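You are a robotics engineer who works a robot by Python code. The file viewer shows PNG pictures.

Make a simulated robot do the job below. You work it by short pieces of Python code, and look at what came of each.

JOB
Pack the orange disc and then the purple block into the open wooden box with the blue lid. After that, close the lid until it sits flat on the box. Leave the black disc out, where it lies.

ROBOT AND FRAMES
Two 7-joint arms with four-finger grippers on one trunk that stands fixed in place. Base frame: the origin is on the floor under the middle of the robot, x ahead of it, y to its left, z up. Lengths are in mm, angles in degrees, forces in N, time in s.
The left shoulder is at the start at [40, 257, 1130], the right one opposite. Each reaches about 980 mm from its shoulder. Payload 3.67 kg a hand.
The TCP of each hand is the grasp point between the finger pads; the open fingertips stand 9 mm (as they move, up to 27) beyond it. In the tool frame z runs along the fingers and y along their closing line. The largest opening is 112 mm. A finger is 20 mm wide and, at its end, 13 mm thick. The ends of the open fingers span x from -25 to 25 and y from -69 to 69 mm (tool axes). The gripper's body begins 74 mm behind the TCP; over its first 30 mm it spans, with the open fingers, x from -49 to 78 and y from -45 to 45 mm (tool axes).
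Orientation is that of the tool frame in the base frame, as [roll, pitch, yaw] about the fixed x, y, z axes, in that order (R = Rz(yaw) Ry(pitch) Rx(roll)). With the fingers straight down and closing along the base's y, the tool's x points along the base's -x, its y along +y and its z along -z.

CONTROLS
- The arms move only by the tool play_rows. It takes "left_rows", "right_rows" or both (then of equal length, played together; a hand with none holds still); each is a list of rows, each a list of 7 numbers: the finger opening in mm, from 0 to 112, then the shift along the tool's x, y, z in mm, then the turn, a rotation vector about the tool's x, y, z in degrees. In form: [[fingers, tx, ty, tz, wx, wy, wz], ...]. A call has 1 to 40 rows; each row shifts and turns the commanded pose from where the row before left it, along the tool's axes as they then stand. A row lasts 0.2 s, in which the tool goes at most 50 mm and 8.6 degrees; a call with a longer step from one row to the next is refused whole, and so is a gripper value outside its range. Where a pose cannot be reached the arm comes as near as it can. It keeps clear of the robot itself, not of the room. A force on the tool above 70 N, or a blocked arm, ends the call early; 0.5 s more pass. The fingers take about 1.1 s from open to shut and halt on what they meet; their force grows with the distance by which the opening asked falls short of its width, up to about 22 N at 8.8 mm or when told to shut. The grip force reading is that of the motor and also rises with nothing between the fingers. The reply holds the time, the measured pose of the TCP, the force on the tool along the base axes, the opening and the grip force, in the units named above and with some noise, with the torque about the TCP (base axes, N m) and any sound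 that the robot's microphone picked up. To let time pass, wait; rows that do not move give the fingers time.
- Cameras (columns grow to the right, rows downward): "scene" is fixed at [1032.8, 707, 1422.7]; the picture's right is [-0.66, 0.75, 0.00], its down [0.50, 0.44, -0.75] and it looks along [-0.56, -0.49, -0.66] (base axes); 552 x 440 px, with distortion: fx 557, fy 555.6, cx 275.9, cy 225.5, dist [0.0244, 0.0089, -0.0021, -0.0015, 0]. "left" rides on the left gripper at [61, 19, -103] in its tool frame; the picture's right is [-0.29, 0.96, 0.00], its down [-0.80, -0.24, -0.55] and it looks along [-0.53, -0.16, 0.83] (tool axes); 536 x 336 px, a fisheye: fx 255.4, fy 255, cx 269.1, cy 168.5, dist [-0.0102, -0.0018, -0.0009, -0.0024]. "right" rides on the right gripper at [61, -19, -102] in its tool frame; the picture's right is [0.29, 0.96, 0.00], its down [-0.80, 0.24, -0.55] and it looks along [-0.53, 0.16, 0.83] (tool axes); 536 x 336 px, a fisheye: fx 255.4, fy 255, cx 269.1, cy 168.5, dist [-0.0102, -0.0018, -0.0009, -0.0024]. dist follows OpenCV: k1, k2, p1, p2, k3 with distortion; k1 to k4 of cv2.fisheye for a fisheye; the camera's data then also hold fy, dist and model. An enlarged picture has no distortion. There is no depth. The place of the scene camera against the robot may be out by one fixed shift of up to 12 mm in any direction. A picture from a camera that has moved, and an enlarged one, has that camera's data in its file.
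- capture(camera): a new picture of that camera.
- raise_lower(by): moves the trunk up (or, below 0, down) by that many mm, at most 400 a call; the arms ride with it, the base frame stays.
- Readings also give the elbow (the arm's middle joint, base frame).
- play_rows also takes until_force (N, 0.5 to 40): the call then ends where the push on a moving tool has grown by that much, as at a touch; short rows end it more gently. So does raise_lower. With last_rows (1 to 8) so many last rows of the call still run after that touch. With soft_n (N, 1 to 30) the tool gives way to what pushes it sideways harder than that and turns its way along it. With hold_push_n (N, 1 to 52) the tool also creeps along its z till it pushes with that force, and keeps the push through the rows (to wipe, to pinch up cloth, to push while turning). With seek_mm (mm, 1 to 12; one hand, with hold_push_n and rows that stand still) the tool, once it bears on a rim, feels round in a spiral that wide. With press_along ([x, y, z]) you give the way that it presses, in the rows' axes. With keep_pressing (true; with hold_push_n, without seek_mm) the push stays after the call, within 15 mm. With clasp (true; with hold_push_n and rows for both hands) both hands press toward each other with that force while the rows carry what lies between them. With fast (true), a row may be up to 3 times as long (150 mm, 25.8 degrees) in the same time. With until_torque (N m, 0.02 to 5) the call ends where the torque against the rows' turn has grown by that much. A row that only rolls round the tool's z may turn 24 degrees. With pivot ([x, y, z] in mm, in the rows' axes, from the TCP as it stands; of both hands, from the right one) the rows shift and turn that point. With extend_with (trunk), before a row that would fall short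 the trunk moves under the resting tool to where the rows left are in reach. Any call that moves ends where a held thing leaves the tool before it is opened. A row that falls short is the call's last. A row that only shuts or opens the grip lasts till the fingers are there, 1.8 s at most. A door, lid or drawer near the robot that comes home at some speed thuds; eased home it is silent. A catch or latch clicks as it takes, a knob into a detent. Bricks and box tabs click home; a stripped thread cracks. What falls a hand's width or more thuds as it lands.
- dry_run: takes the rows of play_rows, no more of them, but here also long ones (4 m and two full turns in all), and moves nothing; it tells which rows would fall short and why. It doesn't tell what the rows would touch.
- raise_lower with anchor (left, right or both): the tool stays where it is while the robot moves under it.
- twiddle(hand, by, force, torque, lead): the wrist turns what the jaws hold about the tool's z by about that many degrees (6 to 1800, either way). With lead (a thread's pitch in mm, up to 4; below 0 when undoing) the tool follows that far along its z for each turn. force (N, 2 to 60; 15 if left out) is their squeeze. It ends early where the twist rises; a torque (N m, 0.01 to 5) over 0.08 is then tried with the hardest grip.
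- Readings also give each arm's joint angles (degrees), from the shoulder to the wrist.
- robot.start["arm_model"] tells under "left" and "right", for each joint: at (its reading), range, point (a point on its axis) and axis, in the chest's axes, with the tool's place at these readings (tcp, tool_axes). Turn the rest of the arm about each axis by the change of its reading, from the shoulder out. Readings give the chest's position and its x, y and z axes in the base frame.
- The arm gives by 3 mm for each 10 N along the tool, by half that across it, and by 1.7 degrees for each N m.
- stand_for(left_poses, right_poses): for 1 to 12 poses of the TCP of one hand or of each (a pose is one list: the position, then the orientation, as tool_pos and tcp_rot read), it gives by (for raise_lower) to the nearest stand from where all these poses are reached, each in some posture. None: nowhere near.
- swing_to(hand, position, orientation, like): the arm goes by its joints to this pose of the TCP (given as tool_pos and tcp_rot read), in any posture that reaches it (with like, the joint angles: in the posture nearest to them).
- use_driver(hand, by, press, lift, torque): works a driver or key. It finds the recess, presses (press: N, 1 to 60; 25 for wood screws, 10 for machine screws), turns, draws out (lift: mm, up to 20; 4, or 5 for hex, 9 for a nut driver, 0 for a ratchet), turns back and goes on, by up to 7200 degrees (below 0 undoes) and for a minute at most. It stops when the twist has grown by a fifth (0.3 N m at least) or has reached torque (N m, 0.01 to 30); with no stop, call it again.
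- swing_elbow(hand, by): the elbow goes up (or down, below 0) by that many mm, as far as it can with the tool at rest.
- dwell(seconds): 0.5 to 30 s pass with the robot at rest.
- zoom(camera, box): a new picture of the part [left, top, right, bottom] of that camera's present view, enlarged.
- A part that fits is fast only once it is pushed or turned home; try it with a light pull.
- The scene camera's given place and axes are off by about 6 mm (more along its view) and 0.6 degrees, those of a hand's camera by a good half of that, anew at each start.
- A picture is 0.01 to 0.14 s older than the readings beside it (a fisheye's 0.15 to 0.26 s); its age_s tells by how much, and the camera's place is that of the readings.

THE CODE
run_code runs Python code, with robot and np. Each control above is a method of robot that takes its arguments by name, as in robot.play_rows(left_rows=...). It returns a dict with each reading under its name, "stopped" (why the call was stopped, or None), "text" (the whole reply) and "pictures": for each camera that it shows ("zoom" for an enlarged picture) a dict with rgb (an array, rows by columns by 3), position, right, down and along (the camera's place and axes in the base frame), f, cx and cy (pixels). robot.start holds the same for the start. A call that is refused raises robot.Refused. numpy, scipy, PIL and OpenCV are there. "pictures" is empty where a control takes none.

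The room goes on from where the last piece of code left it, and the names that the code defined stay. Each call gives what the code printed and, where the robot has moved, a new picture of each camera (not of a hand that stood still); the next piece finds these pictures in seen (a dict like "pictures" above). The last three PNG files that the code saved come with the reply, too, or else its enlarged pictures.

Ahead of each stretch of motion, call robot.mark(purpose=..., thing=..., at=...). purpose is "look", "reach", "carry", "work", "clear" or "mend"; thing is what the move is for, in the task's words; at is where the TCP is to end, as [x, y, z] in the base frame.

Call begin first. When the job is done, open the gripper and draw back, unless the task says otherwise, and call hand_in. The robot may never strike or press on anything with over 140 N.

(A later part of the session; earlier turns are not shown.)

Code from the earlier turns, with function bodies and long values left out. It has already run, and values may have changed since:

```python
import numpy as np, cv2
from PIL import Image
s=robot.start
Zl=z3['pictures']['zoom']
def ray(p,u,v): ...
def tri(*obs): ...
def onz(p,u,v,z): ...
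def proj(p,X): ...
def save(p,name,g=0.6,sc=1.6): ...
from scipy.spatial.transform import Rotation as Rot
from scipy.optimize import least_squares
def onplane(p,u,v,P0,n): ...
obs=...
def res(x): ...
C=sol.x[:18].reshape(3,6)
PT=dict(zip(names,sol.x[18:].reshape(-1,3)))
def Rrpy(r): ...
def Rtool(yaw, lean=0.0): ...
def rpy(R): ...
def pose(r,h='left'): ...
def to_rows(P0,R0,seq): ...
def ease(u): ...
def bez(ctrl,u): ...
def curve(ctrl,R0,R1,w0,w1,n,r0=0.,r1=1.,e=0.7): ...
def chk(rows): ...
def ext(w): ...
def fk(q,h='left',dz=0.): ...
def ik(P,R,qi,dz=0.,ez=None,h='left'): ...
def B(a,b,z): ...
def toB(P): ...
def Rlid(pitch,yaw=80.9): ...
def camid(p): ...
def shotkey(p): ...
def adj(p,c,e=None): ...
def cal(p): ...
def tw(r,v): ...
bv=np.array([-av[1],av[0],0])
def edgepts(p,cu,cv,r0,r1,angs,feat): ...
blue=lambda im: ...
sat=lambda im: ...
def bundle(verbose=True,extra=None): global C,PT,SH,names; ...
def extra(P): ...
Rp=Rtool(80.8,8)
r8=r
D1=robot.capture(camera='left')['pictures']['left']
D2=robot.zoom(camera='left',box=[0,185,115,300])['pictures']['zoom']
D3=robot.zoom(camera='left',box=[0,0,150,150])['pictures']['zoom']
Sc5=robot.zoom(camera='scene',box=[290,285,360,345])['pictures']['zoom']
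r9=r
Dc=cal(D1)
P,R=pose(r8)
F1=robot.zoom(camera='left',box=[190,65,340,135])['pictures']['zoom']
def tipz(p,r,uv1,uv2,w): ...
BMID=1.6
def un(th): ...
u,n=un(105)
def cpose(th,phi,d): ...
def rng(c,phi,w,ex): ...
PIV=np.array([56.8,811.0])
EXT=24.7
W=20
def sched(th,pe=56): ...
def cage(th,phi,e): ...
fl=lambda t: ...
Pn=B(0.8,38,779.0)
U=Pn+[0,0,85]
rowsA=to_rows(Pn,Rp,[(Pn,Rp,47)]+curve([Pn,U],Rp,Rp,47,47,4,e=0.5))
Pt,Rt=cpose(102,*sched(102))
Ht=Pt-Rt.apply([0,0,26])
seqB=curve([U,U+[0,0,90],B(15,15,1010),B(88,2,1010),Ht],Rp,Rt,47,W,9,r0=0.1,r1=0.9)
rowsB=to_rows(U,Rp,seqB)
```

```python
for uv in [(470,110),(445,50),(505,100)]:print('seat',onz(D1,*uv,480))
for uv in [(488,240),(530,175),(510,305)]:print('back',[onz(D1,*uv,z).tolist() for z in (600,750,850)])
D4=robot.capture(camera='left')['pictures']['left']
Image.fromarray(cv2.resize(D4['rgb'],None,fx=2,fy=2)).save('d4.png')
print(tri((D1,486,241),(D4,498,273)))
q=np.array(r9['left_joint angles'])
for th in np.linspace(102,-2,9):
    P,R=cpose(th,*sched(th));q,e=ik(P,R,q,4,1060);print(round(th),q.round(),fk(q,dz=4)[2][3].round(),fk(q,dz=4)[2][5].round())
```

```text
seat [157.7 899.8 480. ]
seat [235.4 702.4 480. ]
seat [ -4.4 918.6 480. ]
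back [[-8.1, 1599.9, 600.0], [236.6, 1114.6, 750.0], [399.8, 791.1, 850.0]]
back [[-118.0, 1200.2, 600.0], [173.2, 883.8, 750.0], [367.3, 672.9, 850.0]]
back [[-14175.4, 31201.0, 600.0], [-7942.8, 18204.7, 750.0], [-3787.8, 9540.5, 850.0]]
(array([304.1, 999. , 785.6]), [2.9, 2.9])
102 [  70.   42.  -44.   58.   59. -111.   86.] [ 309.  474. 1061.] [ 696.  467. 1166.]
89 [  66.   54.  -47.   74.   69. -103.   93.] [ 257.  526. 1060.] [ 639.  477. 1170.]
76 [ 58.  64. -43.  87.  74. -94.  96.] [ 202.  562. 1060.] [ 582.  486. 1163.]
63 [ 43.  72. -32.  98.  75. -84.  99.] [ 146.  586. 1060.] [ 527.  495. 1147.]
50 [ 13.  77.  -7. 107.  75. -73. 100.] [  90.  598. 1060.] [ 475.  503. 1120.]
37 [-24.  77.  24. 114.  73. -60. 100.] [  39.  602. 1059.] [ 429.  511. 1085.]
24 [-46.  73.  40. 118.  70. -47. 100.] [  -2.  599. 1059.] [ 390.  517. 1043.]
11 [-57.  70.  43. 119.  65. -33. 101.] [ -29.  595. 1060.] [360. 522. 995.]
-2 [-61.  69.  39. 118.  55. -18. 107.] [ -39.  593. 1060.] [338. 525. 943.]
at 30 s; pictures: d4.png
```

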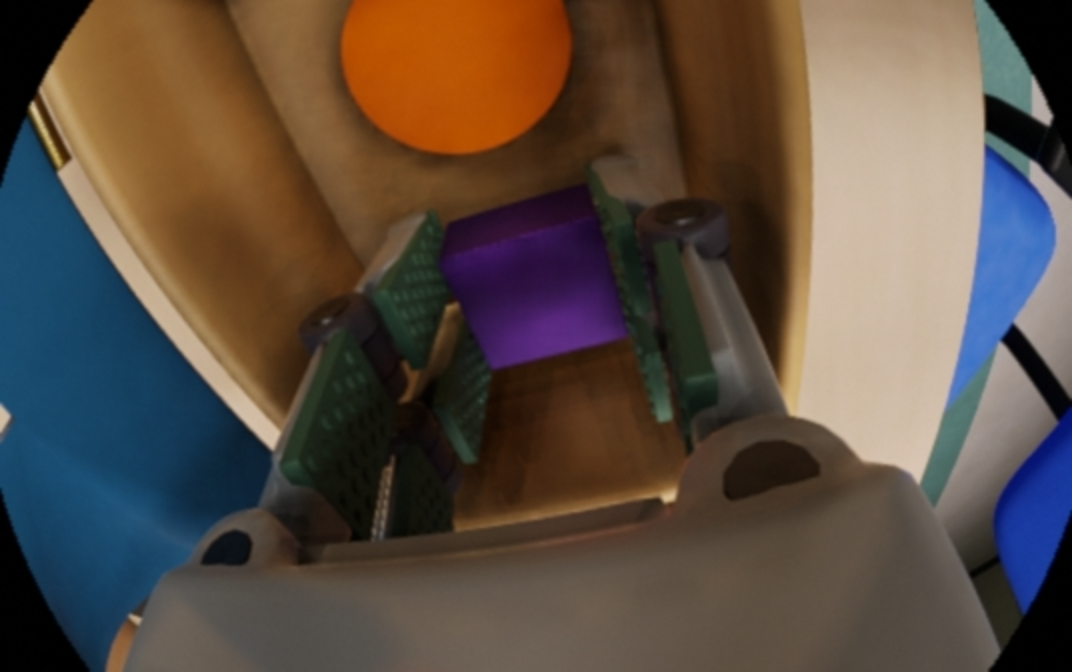

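```python
seqB=curve([U,U+[0,0,85],B(15,15,1000),B(88,2,998),Ht],Rp,Rt,47,W,9,r0=0.1,r1=0.9)
rowsB=to_rows(U,Rp,seqB);chk(rowsB)
robot.mark(purpose='clear',thing='purple block',at=U.round(1).tolist())
r=robot.play_rows(left_rows=rowsA);print(toB(r['left_tool_pos']),r['left_wrist_force'],r['left_gripper_width'],r['stopped'])
if r['stopped'] is None:
    robot.mark(purpose='reach',thing='blue lid',at=Pt.round(1).tolist())
    r=robot.play_rows(left_rows=rowsB);print(r['text']);r10=r;cmd=(Ht,Rt)
    print(toB(r['left_tool_pos']),toB(Ht),rpy(Rt))
    E1=robot.zoom(camera='left',box=[190,40,370,220])['pictures']['zoom']
    E2=robot.zoom(camera='scene',box=[275,235,375,345])['pictures']['zoom']
    for k in('tR','tL','tbR','tbL'):print(k,(2*proj(cal(E1),PT[k])).round())
    save(E1,'e1.png',0.8,2);save(E2,'e2.png',0.6,2)
```

```text
9 rows; max step 28.8 max turn 1.5
[  0.4  37.5 864. ] [0.7, 0.6, -1.1] 46.5 None
time_s: 34.3
left_tool_pos: [684.5, 469.8, 971.0]
left_tcp_rot: [177.0, -0.1, -99.3]
left_wrist_force: [-0.6, 0.0, 0.0]
left_torque: [-0.01, -0.01, 0.0]
left_gripper_width: 20.6
left_finger_force: 0.0
left_joint angles: [81.9, 47.3, -65.6, 58.8, 75.5, -105.5, 89.4]
left_elbow: [300.5, 494.3, 1114.6]
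right_tool_pos: [500.3, 86.8, 1063.4]
right_tcp_rot: [-179.9, -0.1, 179.9]
right_wrist_force: [0.1, 0.1, 0.2]
right_torque: [-0.02, -0.02, -0.03]
right_gripper_width: 111.9
right_finger_force: 0.0
right_joint angles: [85.3, 6.5, -64.4, 87.9, 83.6, -114.7, 78.9]
right_elbow: [391.2, -268.0, 1125.5]
left joints allow a turn about the tool's z of: [260.0, -80.0]
trunk travel left (down, up): [-254.0, 260.0]
chest position: [6.3, 2.7, 1140.2]
chest axes: [[1.0, -0.0001, -0.0053], [0.0001, 1.0, -0.0021], [0.0053, 0.0021, 1.0]]
[ 90.4   2.  971. ] [ 92.    1.6 970.8] [177.    0.  -99.2]
tR [408. 391.]
tL [506. 678.]
tbR [429. 354.]
tbL [519. 635.]
at 34 s; pictures: scene, left, e1.png, e2.png
```

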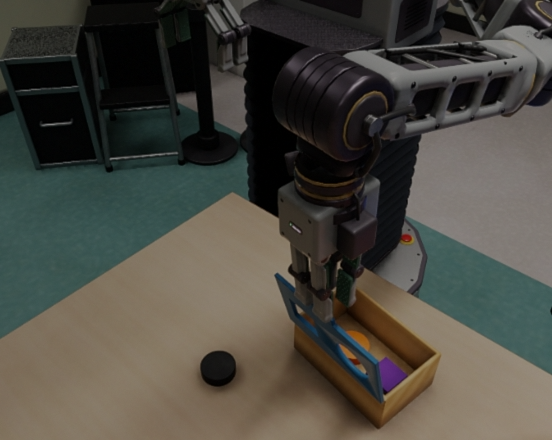

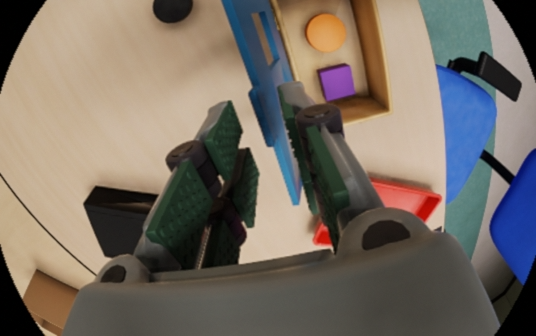

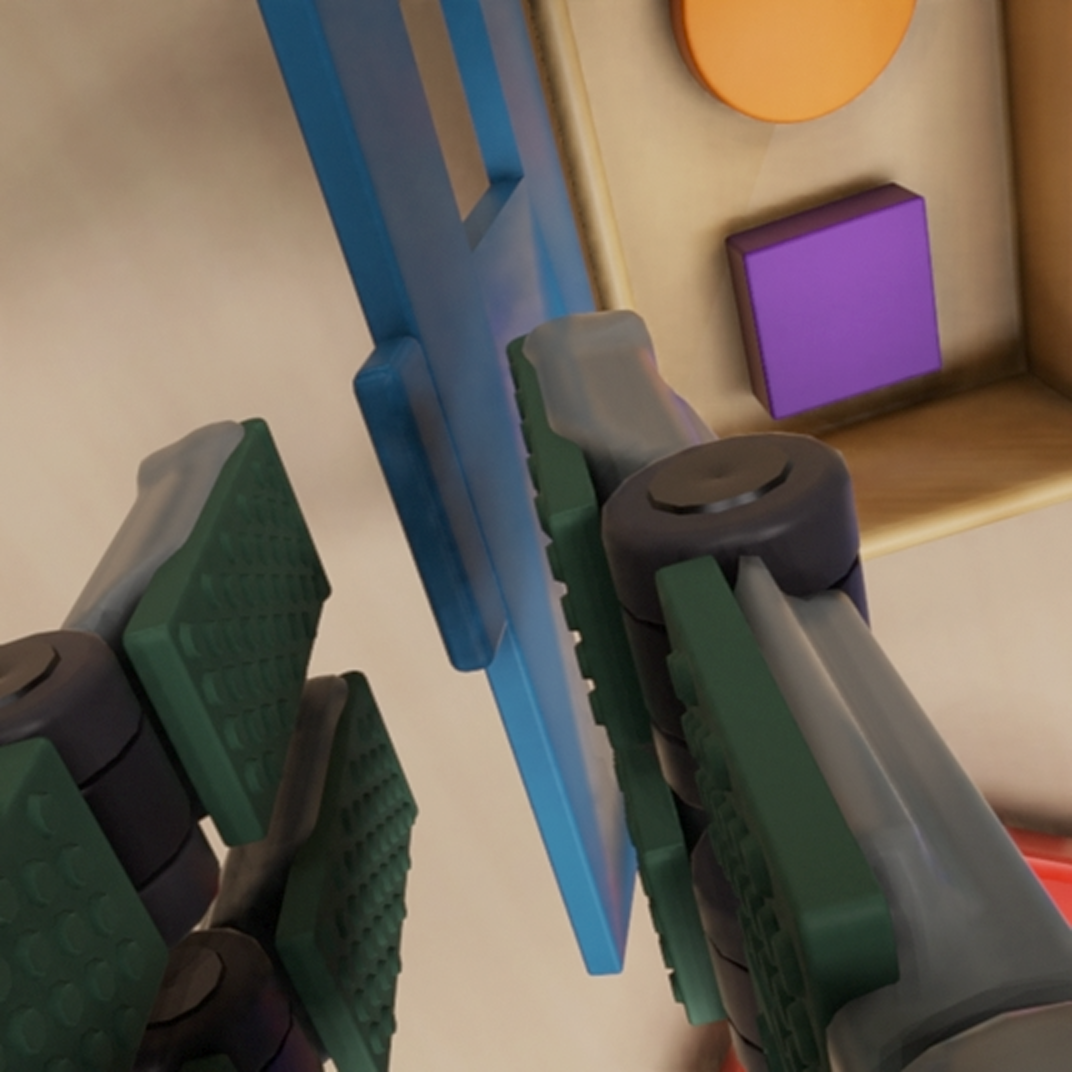

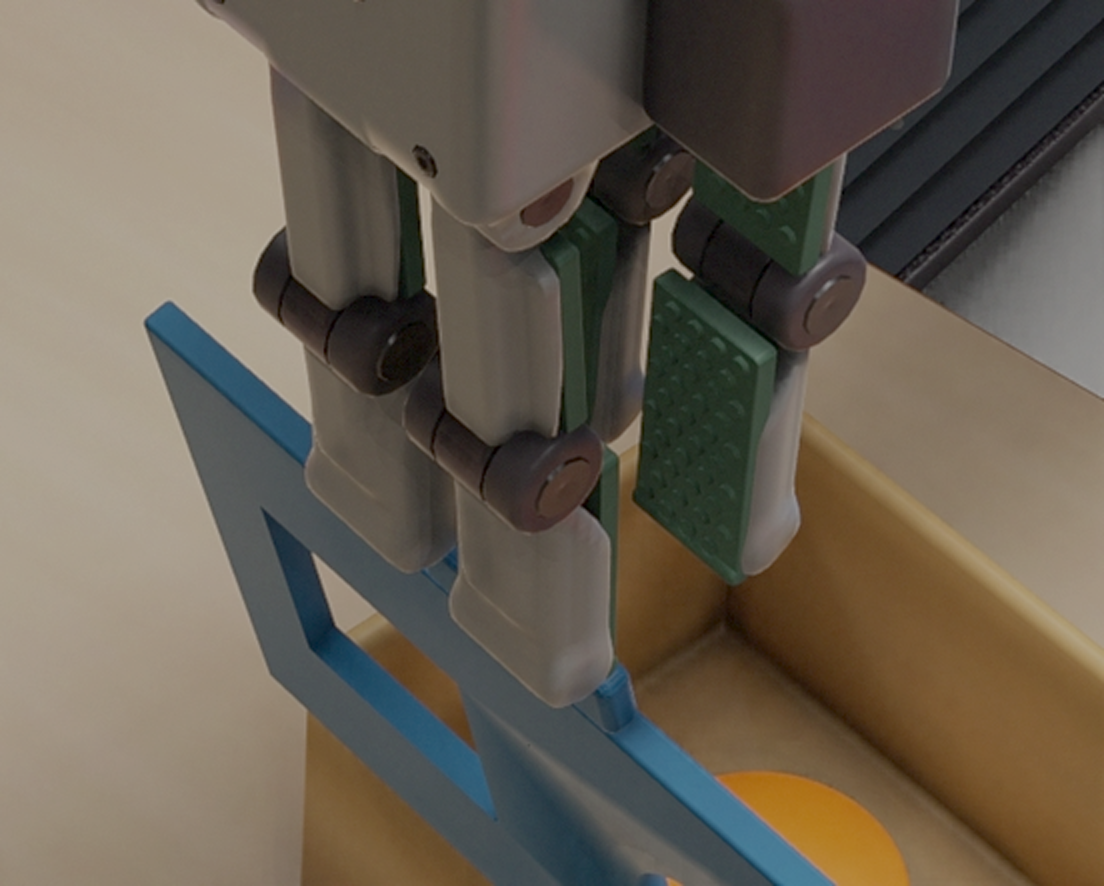

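```python
obs['tR'].append((E1,397/2,372/2));obs['tL'].append((E1,488/2,666/2));obs['lL'].append((E1,621/2,973/2));obs['lLo'].append((E1,587/2,973/2));obs['tbR'].append((E1,417/2,338/2));obs['tbL'].append((E1,505/2,627/2))
bundle(verbose=False,extra=extra)
print(C.round(2));print([v.round(2) for v in SH.values()])
for n in('rNR','rNL','rFL','rFR','lR','lL','lRo','lLo','tR','tL','tbR','tbL','hL','hR','lbL','lbR'):print(n,toB(PT[n]))
P,R=pose(r10)
fo=[(E1,262,420,25,-1),(E1,330,590,5,-1),(E1,360,672,-5,-1),(E1,417,812,-25,-1),(E1,507,345,25,1),(E2,737,585,-25,1),(E2,633,498,-5,1)]
def rf(x,fo):return np.concatenate([proj(cal(p),tw(r10,[x[0]+a*1.0,x[1]+sg*x[3],x[2]]))-[u/2,v/2] for p,u,v,a,sg in fo])
o=least_squares(rf,[0,0,25,10.5],args=(fo,));print(o.x.round(1),o.fun.round(1))
print('fingertip centre',toB(tw(r10,o.x[:3])),'planned',toB(Ht+Rt.apply([0,0,EXT])))
```

```text
[[-1.76  3.34  6.94  0.59  0.04 -0.41]
 [ 0.73  1.29 -0.9  -0.08 -0.01  0.2 ]
 [ 2.6   0.47  0.02 -0.06  0.41  0.12]]
[array([ 0.5 , -0.5 , -0.38,  0.02,  0.11,  0.02]), array([-0.27,  0.3 , -0.46, -0.11, -0.  ,  0.01]), array([-0.48, -0.07, -2.08,  0.05, -0.08, -0.01]), array([ 0.49, -0.22,  1.95,  0.13, -0.03,  0.08]), array([-0.74,  0.36, -0.1 , -0.08, -0.11,  0.08]), array([ 0.78,  0.74,  0.1 , -0.05,  0.11, -0.05]), array([-0.12, -0.32,  0.8 ,  0.01,  0.  , -0.05])]
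rNR [-54.1 -82.4 810.1]
rNL [-54.   85.4 810.2]
rFL [ 54.4  85.7 810.1]
rFR [ 54.  -82.4 809.7]
lR [ 86.1 -83.4 918.4]
lL [ 86.1  86.  918.9]
lRo [ 90.7 -83.7 917.4]
lLo [ 91.   86.4 917.1]
tR [ 89.2 -17.9 930.3]
tL [ 89.4  20.5 930.2]
tbR [ 86.2 -18.3 919.7]
tbL [ 86.7  20.8 919.6]
hL [ 56.1  68.6 813.3]
hR [ 56.7 -65.5 811.7]
lbL [ 57.9  86.4 813.8]
lbR [ 58.1 -83.  813.5]
[-1.2 -0.4 24.6 12.5] [-0.3 -0.4  0.1  1.3  0.4 -1.  -0.6 -1.5 -2.8  0.2  1.6 -0.9  2.9 -0.3]
fingertip centre [ 89.6   3.1 946.4] planned [ 90.7   1.6 946.1]
at 34 s; pictures: none, as the robot has not moved
```

```python
PIV=np.array([57.5,811.4]);BMID=1.0
Pt,Rt=cpose(102,*sched(102))
rows=to_rows(*cmd,curve([cmd[0],Pt],Rt,Rt,W,W,3));chk(rows)
N=20;ths=[102+(8-102)*(0.75*ease(i/N)+0.25*i/N) for i in range(1,N+1)]
arc=[(*cpose(th,*sched(th)),W) for th in ths]
rows2=to_rows(Pt,Rt,arc);chk(rows2)
d=robot.dry_run(left_rows=rows+rows2);print(d['text'])
if 'every row is in reach' in d['text']:
    robot.mark(purpose='reach',thing='blue lid',at=Pt.round(1).tolist())
    r=robot.play_rows(left_rows=rows);print(toB(r['left_tool_pos']),toB(Pt),r['left_wrist_force'],r['left_gripper_width'],r['stopped'])
    if r['stopped'] is None and np.linalg.norm(r['left_wrist_force'])<3:
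        robot.mark(purpose='work',thing='blue lid',at=cpose(-3,*sched(-3))[0].round(1).tolist())
        r=robot.play_rows(left_rows=rows2);print(r['text']);r11=r;cmd=arc[-1][:2]
        print(toB(r['left_tool_pos']),toB(cmd[0]),rpy(cmd[1]))
        G1=robot.zoom(camera='left',box=[190,40,370,220])['pictures']['zoom']
        G2=robot.zoom(camera='scene',box=[285,255,455,430])['pictures']['zoom']
        save(G1,'g1.png',0.8,2);save(G2,'g2.png',0.6,2)
```

```text
3 rows; max step 11.2 max turn 0.0
20 rows; max step 14.7 max turn 3.7
every row is in reach
[ 92.5   0.8 944.5] [ 91.4   1.  945.2] [-1.0, -0.5, -0.4] 20.6 None
time_s: 39.5
left_tool_pos: [524.7, 494.1, 846.2]
left_tcp_rot: [-128.8, -0.3, -99.2]
left_wrist_force: [-1.0, -0.8, 0.3]
left_torque: [0.0, -0.01, 0.02]
left_gripper_width: 20.5
left_finger_force: 0.6
left_joint angles: [51.5, 103.8, -77.9, 120.5, 53.3, -14.7, 126.4]
left_elbow: [3.9, 606.1, 1167.9]
right_tool_pos: [500.4, 86.7, 1063.3]
right_tcp_rot: [-179.9, -0.1, 179.9]
right_wrist_force: [-0.5, 0.3, -1.2]
right_torque: [0.01, 0.03, 0.03]
right_gripper_width: 111.9
right_finger_force: 0.0
right_joint angles: [85.9, 6.1, -63.7, 87.0, 84.0, -115.5, 78.5]
right_elbow: [394.1, -265.0, 1119.3]
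left joints allow a turn about the tool's z of: [360.0, -50.0]
trunk travel left (down, up): [-253.0, 261.0]
chest position: [3.3, 2.6, 1129.0]
chest axes: [[1.0, 0.0, -0.0038], [0.0, 1.0, -0.0025], [0.0038, 0.0025, 1.0]]
[-71.2   0.4 846.2] [-70.6   1.  845.6] [-128.62745098    0.          -99.2       ]
at 40 s; pictures: scene, left, g1.png, g2.png
```

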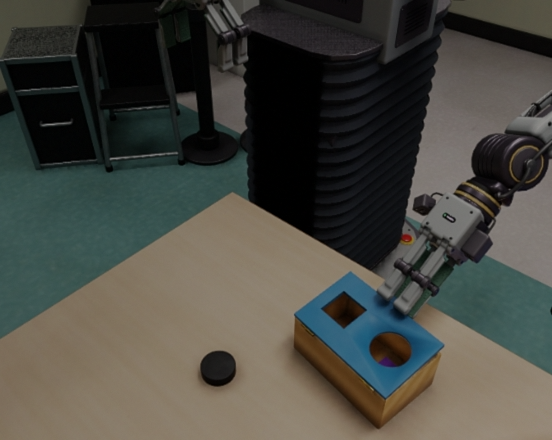

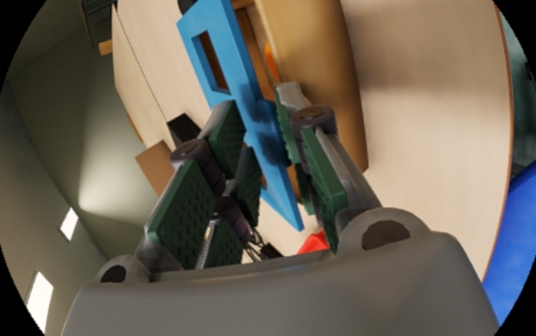

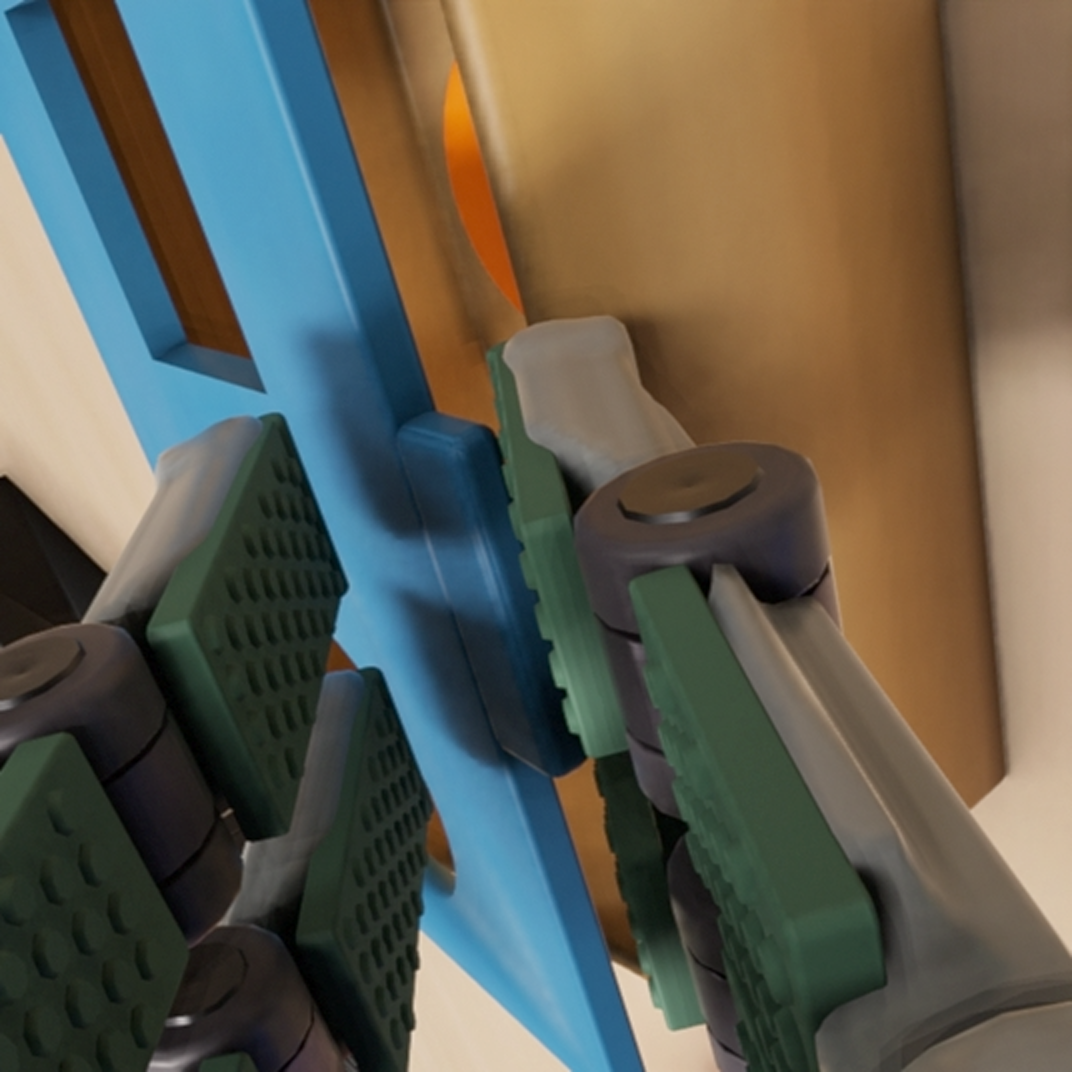

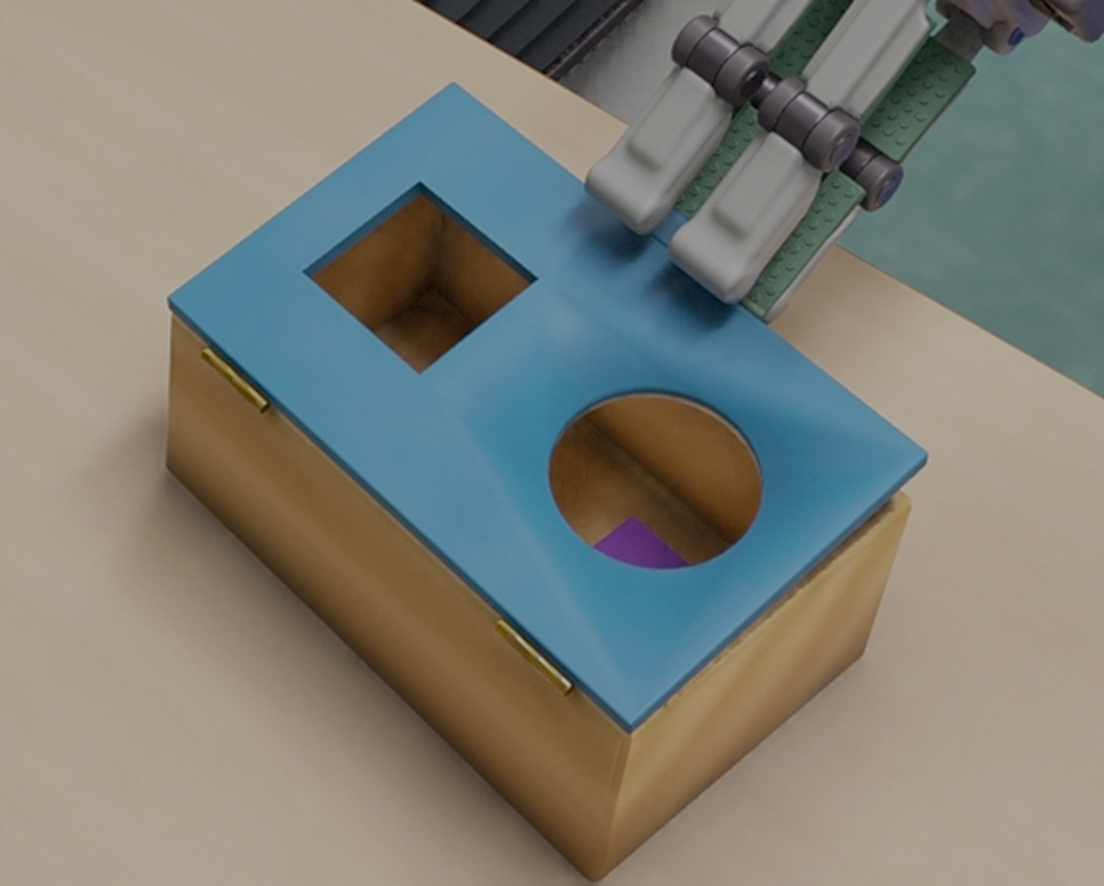

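```python
ths=np.linspace(8,-6,9)[1:]
arc=[(*cpose(th,*sched(th)),W) for th in ths]
rows=to_rows(*cmd,arc);chk(rows)
robot.mark(purpose='work',thing='blue lid',at=cpose(-3.5,*sched(-3.5))[0].round(1).tolist())
r=robot.play_rows(left_rows=rows,until_force=3);print(r['text']);r12=r
print(toB(r['left_tool_pos']),[toB(a[0]).tolist() for a in arc])
G1=robot.zoom(camera='left',box=[190,20,390,220])['pictures']['zoom']
G2=robot.zoom(camera='scene',box=[285,255,455,430])['pictures']['zoom']
save(G1,'g1.png',0.8,2);save(G2,'g2.png',0.6,2)
```

```text
8 rows; max step 3.9 max turn 1.0
time_s: 41.7
left_tool_pos: [521.8, 496.3, 820.7]
left_tcp_rot: [-121.9, 0.1, -99.3]
left_wrist_force: [-0.3, 1.6, 0.6]
left_torque: [0.0, -0.04, 0.02]
left_gripper_width: 20.5
left_finger_force: 0.4
left_joint angles: [76.2, 103.0, -106.5, 119.0, 15.7, -9.2, 155.9]
left_elbow: [-12.3, 604.8, 1132.0]
right_tool_pos: [500.7, 86.7, 1063.1]
right_tcp_rot: [-179.9, -0.1, 179.9]
right_wrist_force: [0.2, 0.5, -0.1]
right_torque: [0.0, -0.01, 0.04]
right_gripper_width: 111.9
right_finger_force: 0.1
right_joint angles: [85.9, 6.1, -63.7, 86.9, 83.9, -115.5, 78.5]
right_elbow: [394.1, -265.0, 1119.3]
left joints allow a turn about the tool's z of: [360.0, -70.0]
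trunk travel left (down, up): [-250.0, 263.0]
chest position: [3.3, 2.5, 1129.0]
chest axes: [[1.0, 0.0, -0.0038], [0.0, 1.0, -0.0024], [0.0038, 0.0024, 1.0]]
stopped in row 8 (left hand): the force on the tool changed by as much as was asked; the commanded pose now lies on the row's line, as far along as the tool got
[-74.4   2.1 820.7] [[-71.4, 1.0, 841.8], [-72.1, 1.0, 837.9], [-72.6, 1.0, 834.1], [-73.0, 1.0, 830.2], [-73.3, 1.0, 826.3], [-73.4, 1.0, 822.3], [-73.4, 1.0, 818.4], [-73.2, 1.0, 814.5]]
at 42 s; pictures: scene, left, g1.png, g2.png
```

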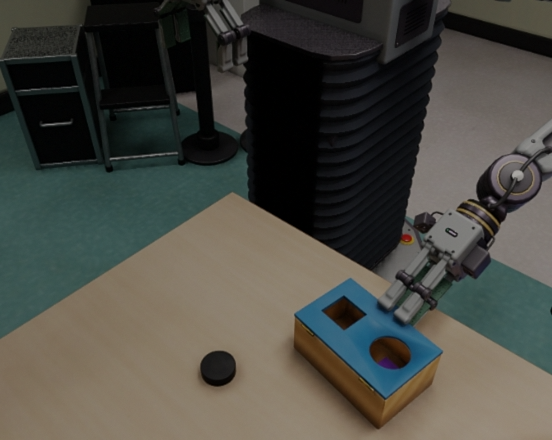

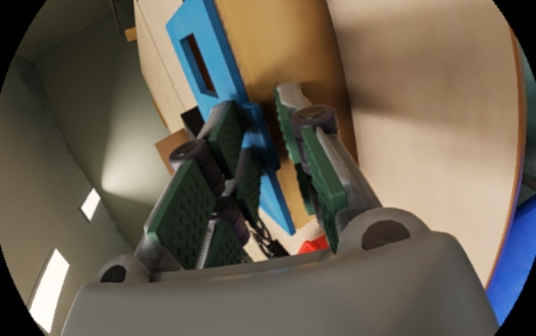

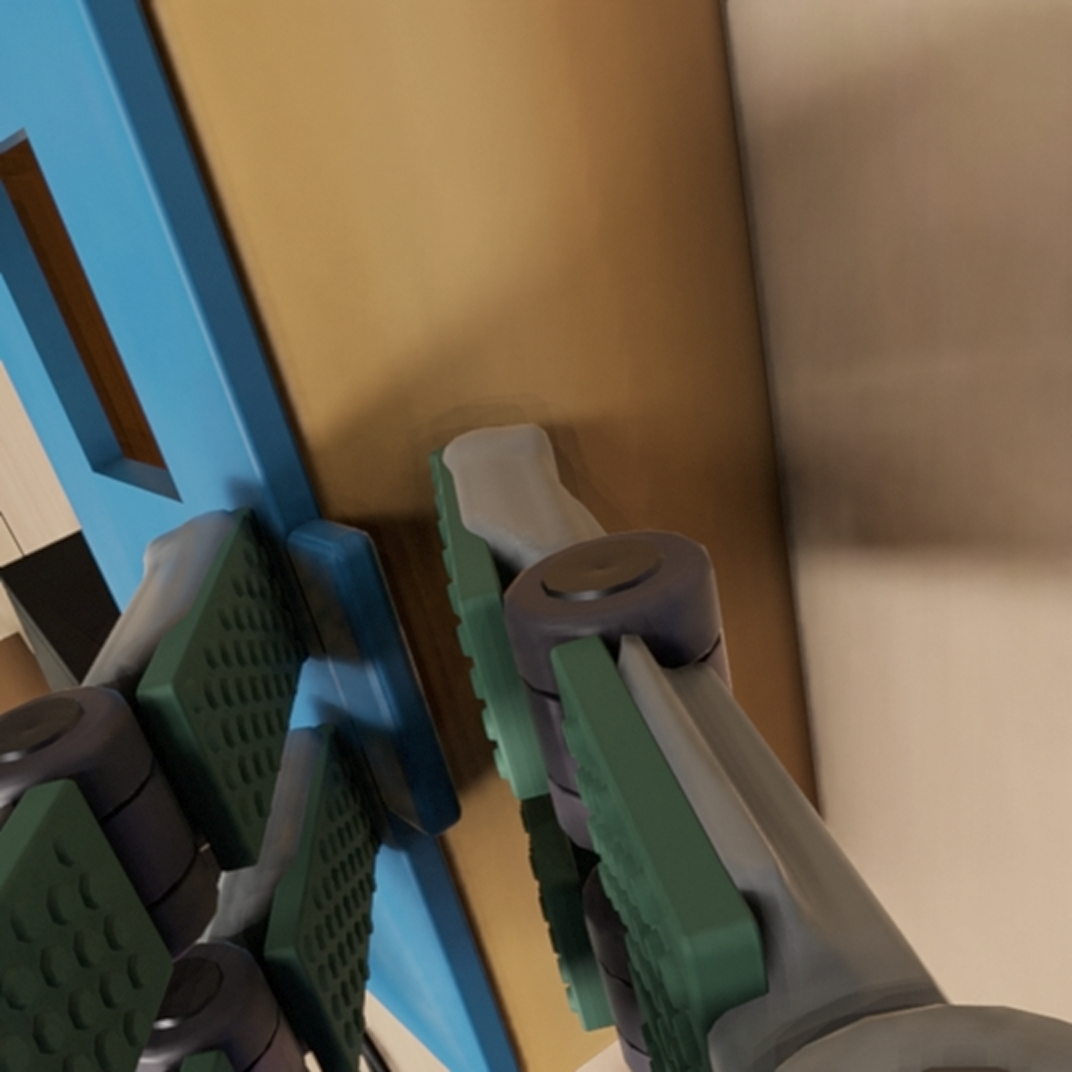

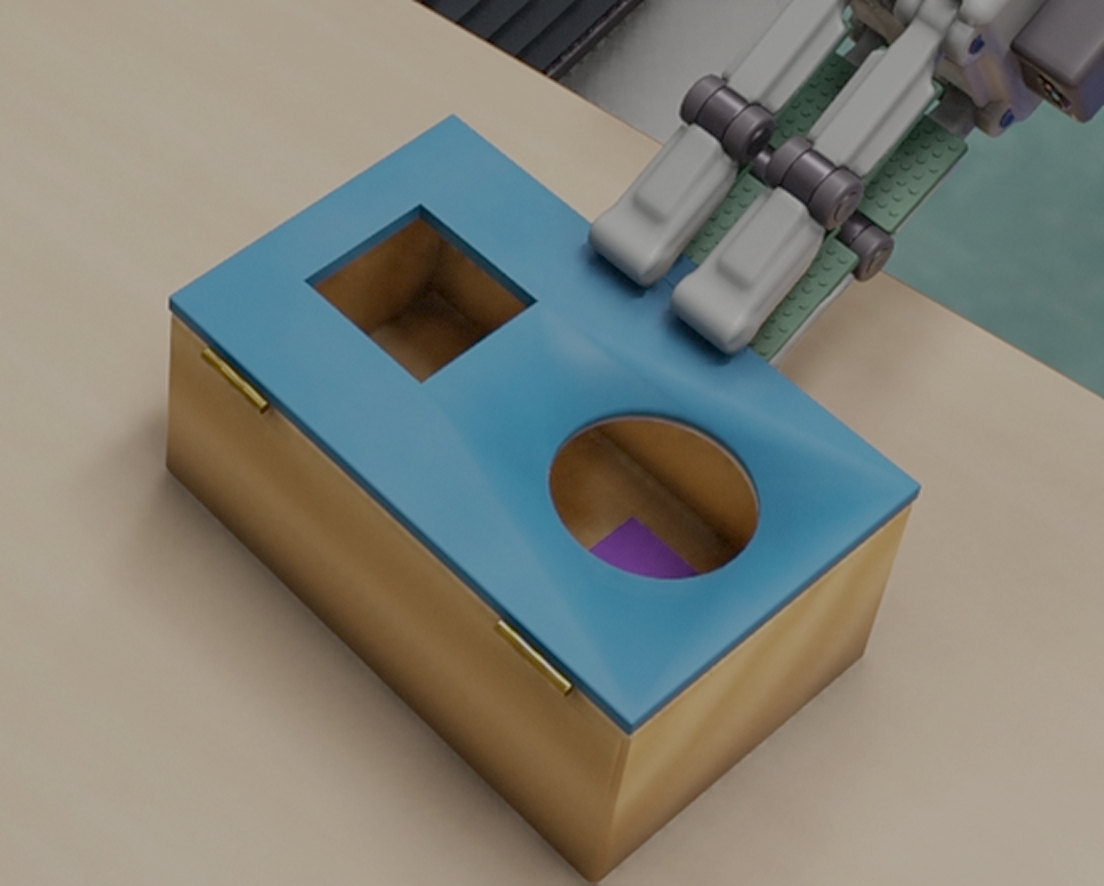

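```python
Pc,Rc=pose(r12)
E=Pc+Rc.apply([0,0,-85])+[0,0,45]
seq=curve([Pc,Pc+Rc.apply([0,0,-55]),E],Rc,Rc,W,112,7,r0=0.0,r1=1.0)
rows=to_rows(Pc,Rc,seq);chk(rows);print(np.round(rows,1))
d=robot.dry_run(left_rows=rows);print(d['text'])
if 'every row is in reach' in d['text']:
    robot.mark(purpose='clear',thing='blue lid',at=E.round(1).tolist())
    r=robot.play_rows(left_rows=rows);print(r['text'])
    G1=robot.zoom(camera='left',box=[170,0,390,190])['pictures']['zoom']
    G2=robot.zoom(camera='scene',box=[185,255,455,435])['pictures']['zoom']
    save(G1,'g1.png',0.8,1.5);save(G2,'g2.png',0.6,2)
```

```text
7 rows; max step 22.5 max turn 0.0
[[ 28.3  -0.   -0.3  -9.6   0.    0.    0. ]
 [ 41.5  -0.   -1.9 -16.6   0.    0.    0. ]
 [ 57.5  -0.   -4.8 -20.5   0.    0.    0. ]
 [ 74.5  -0.   -7.8 -21.1   0.    0.    0. ]
 [ 90.5  -0.   -9.4 -18.8   0.    0.    0. ]
 [103.7  -0.   -8.7 -14.3   0.    0.    0. ]
 [112.   -0.   -5.4  -7.9   0.    0.    0. ]]
every row is in reach
time_s: 43.7
left_tool_pos: [450.0, 504.8, 909.2]
left_tcp_rot: [-121.6, -0.1, -99.0]
left_wrist_force: [-0.1, -0.6, -0.6]
left_torque: [-0.06, -0.01, 0.0]
left_gripper_width: 111.8
left_finger_force: 0.0
left_joint angles: [52.6, 122.0, -81.0, 132.0, 30.4, -2.9, 149.8]
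left_elbow: [-85.6, 570.6, 1230.8]
right_tool_pos: [500.5, 86.7, 1063.2]
right_tcp_rot: [-179.9, -0.1, 179.9]
right_wrist_force: [-0.5, -0.3, -0.4]
right_torque: [-0.01, -0.01, 0.04]
right_gripper_width: 111.9
right_finger_force: 0.0
right_joint angles: [85.9, 6.0, -63.7, 86.9, 83.9, -115.5, 78.5]
right_elbow: [394.1, -265.0, 1119.3]
left joints allow a turn about the tool's z of: [360.0, -80.0]
trunk travel left (down, up): [-250.0, 263.0]
chest position: [2.8, 2.5, 1129.0]
chest axes: [[1.0, 0.0, -0.0034], [0.0, 1.0, -0.0024], [0.0034, 0.0024, 1.0]]
at 44 s; pictures: scene, left, g1.png, g2.png
```

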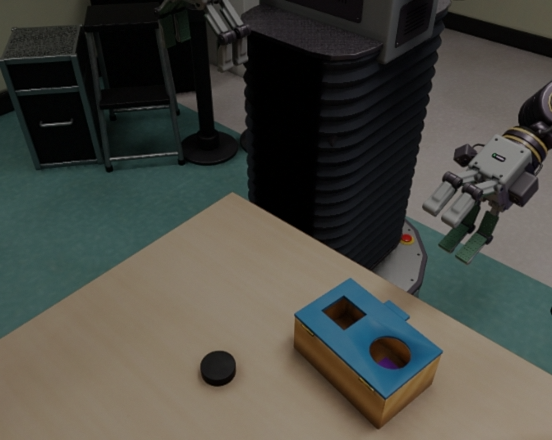

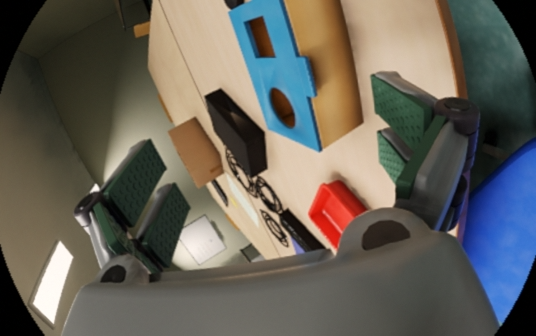

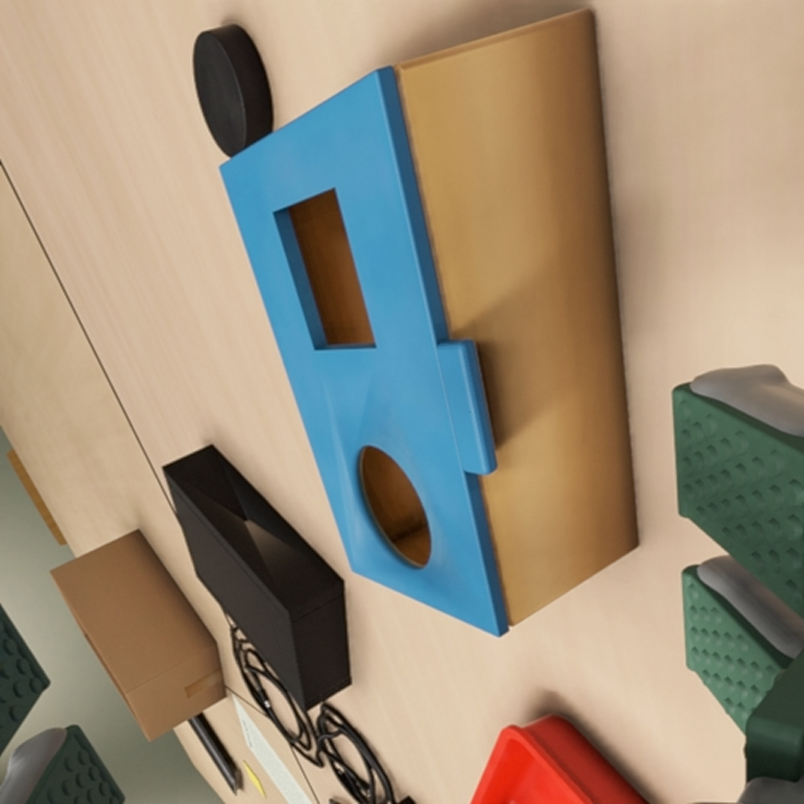

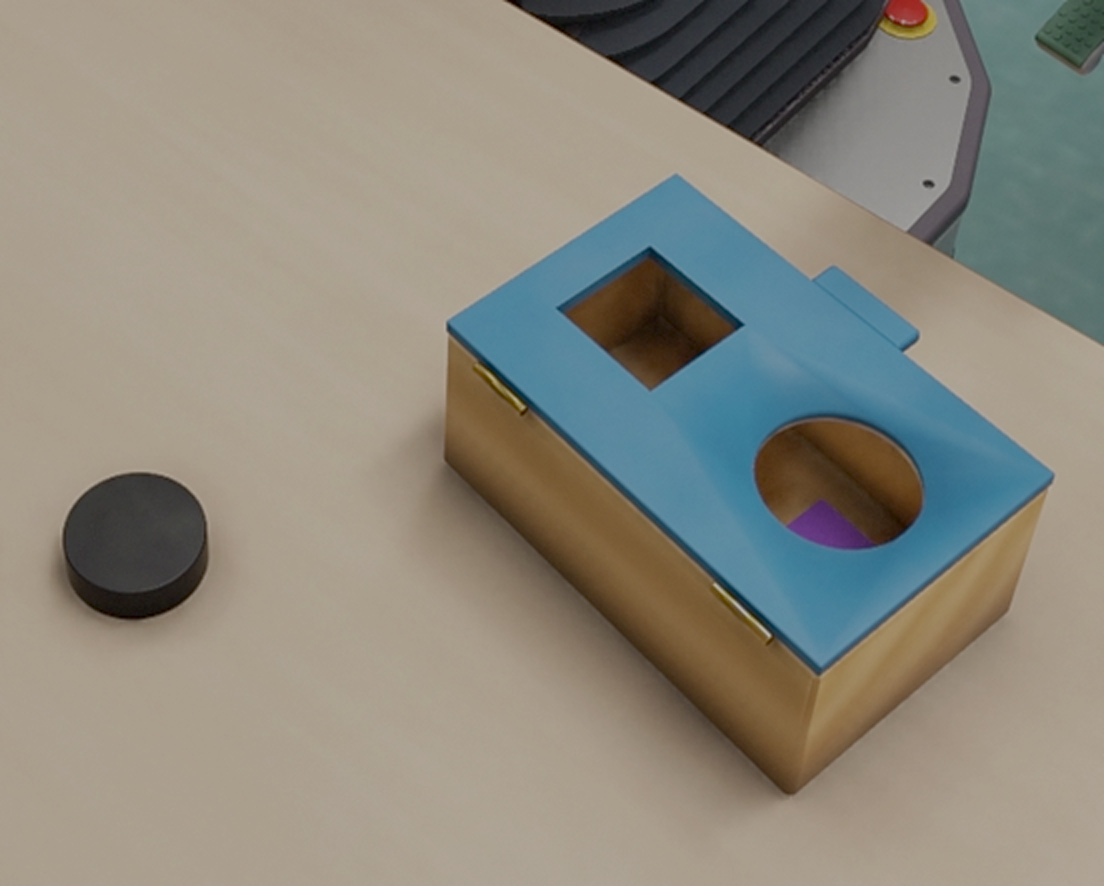

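Request:
hand_in()

```text
Handed in.
```

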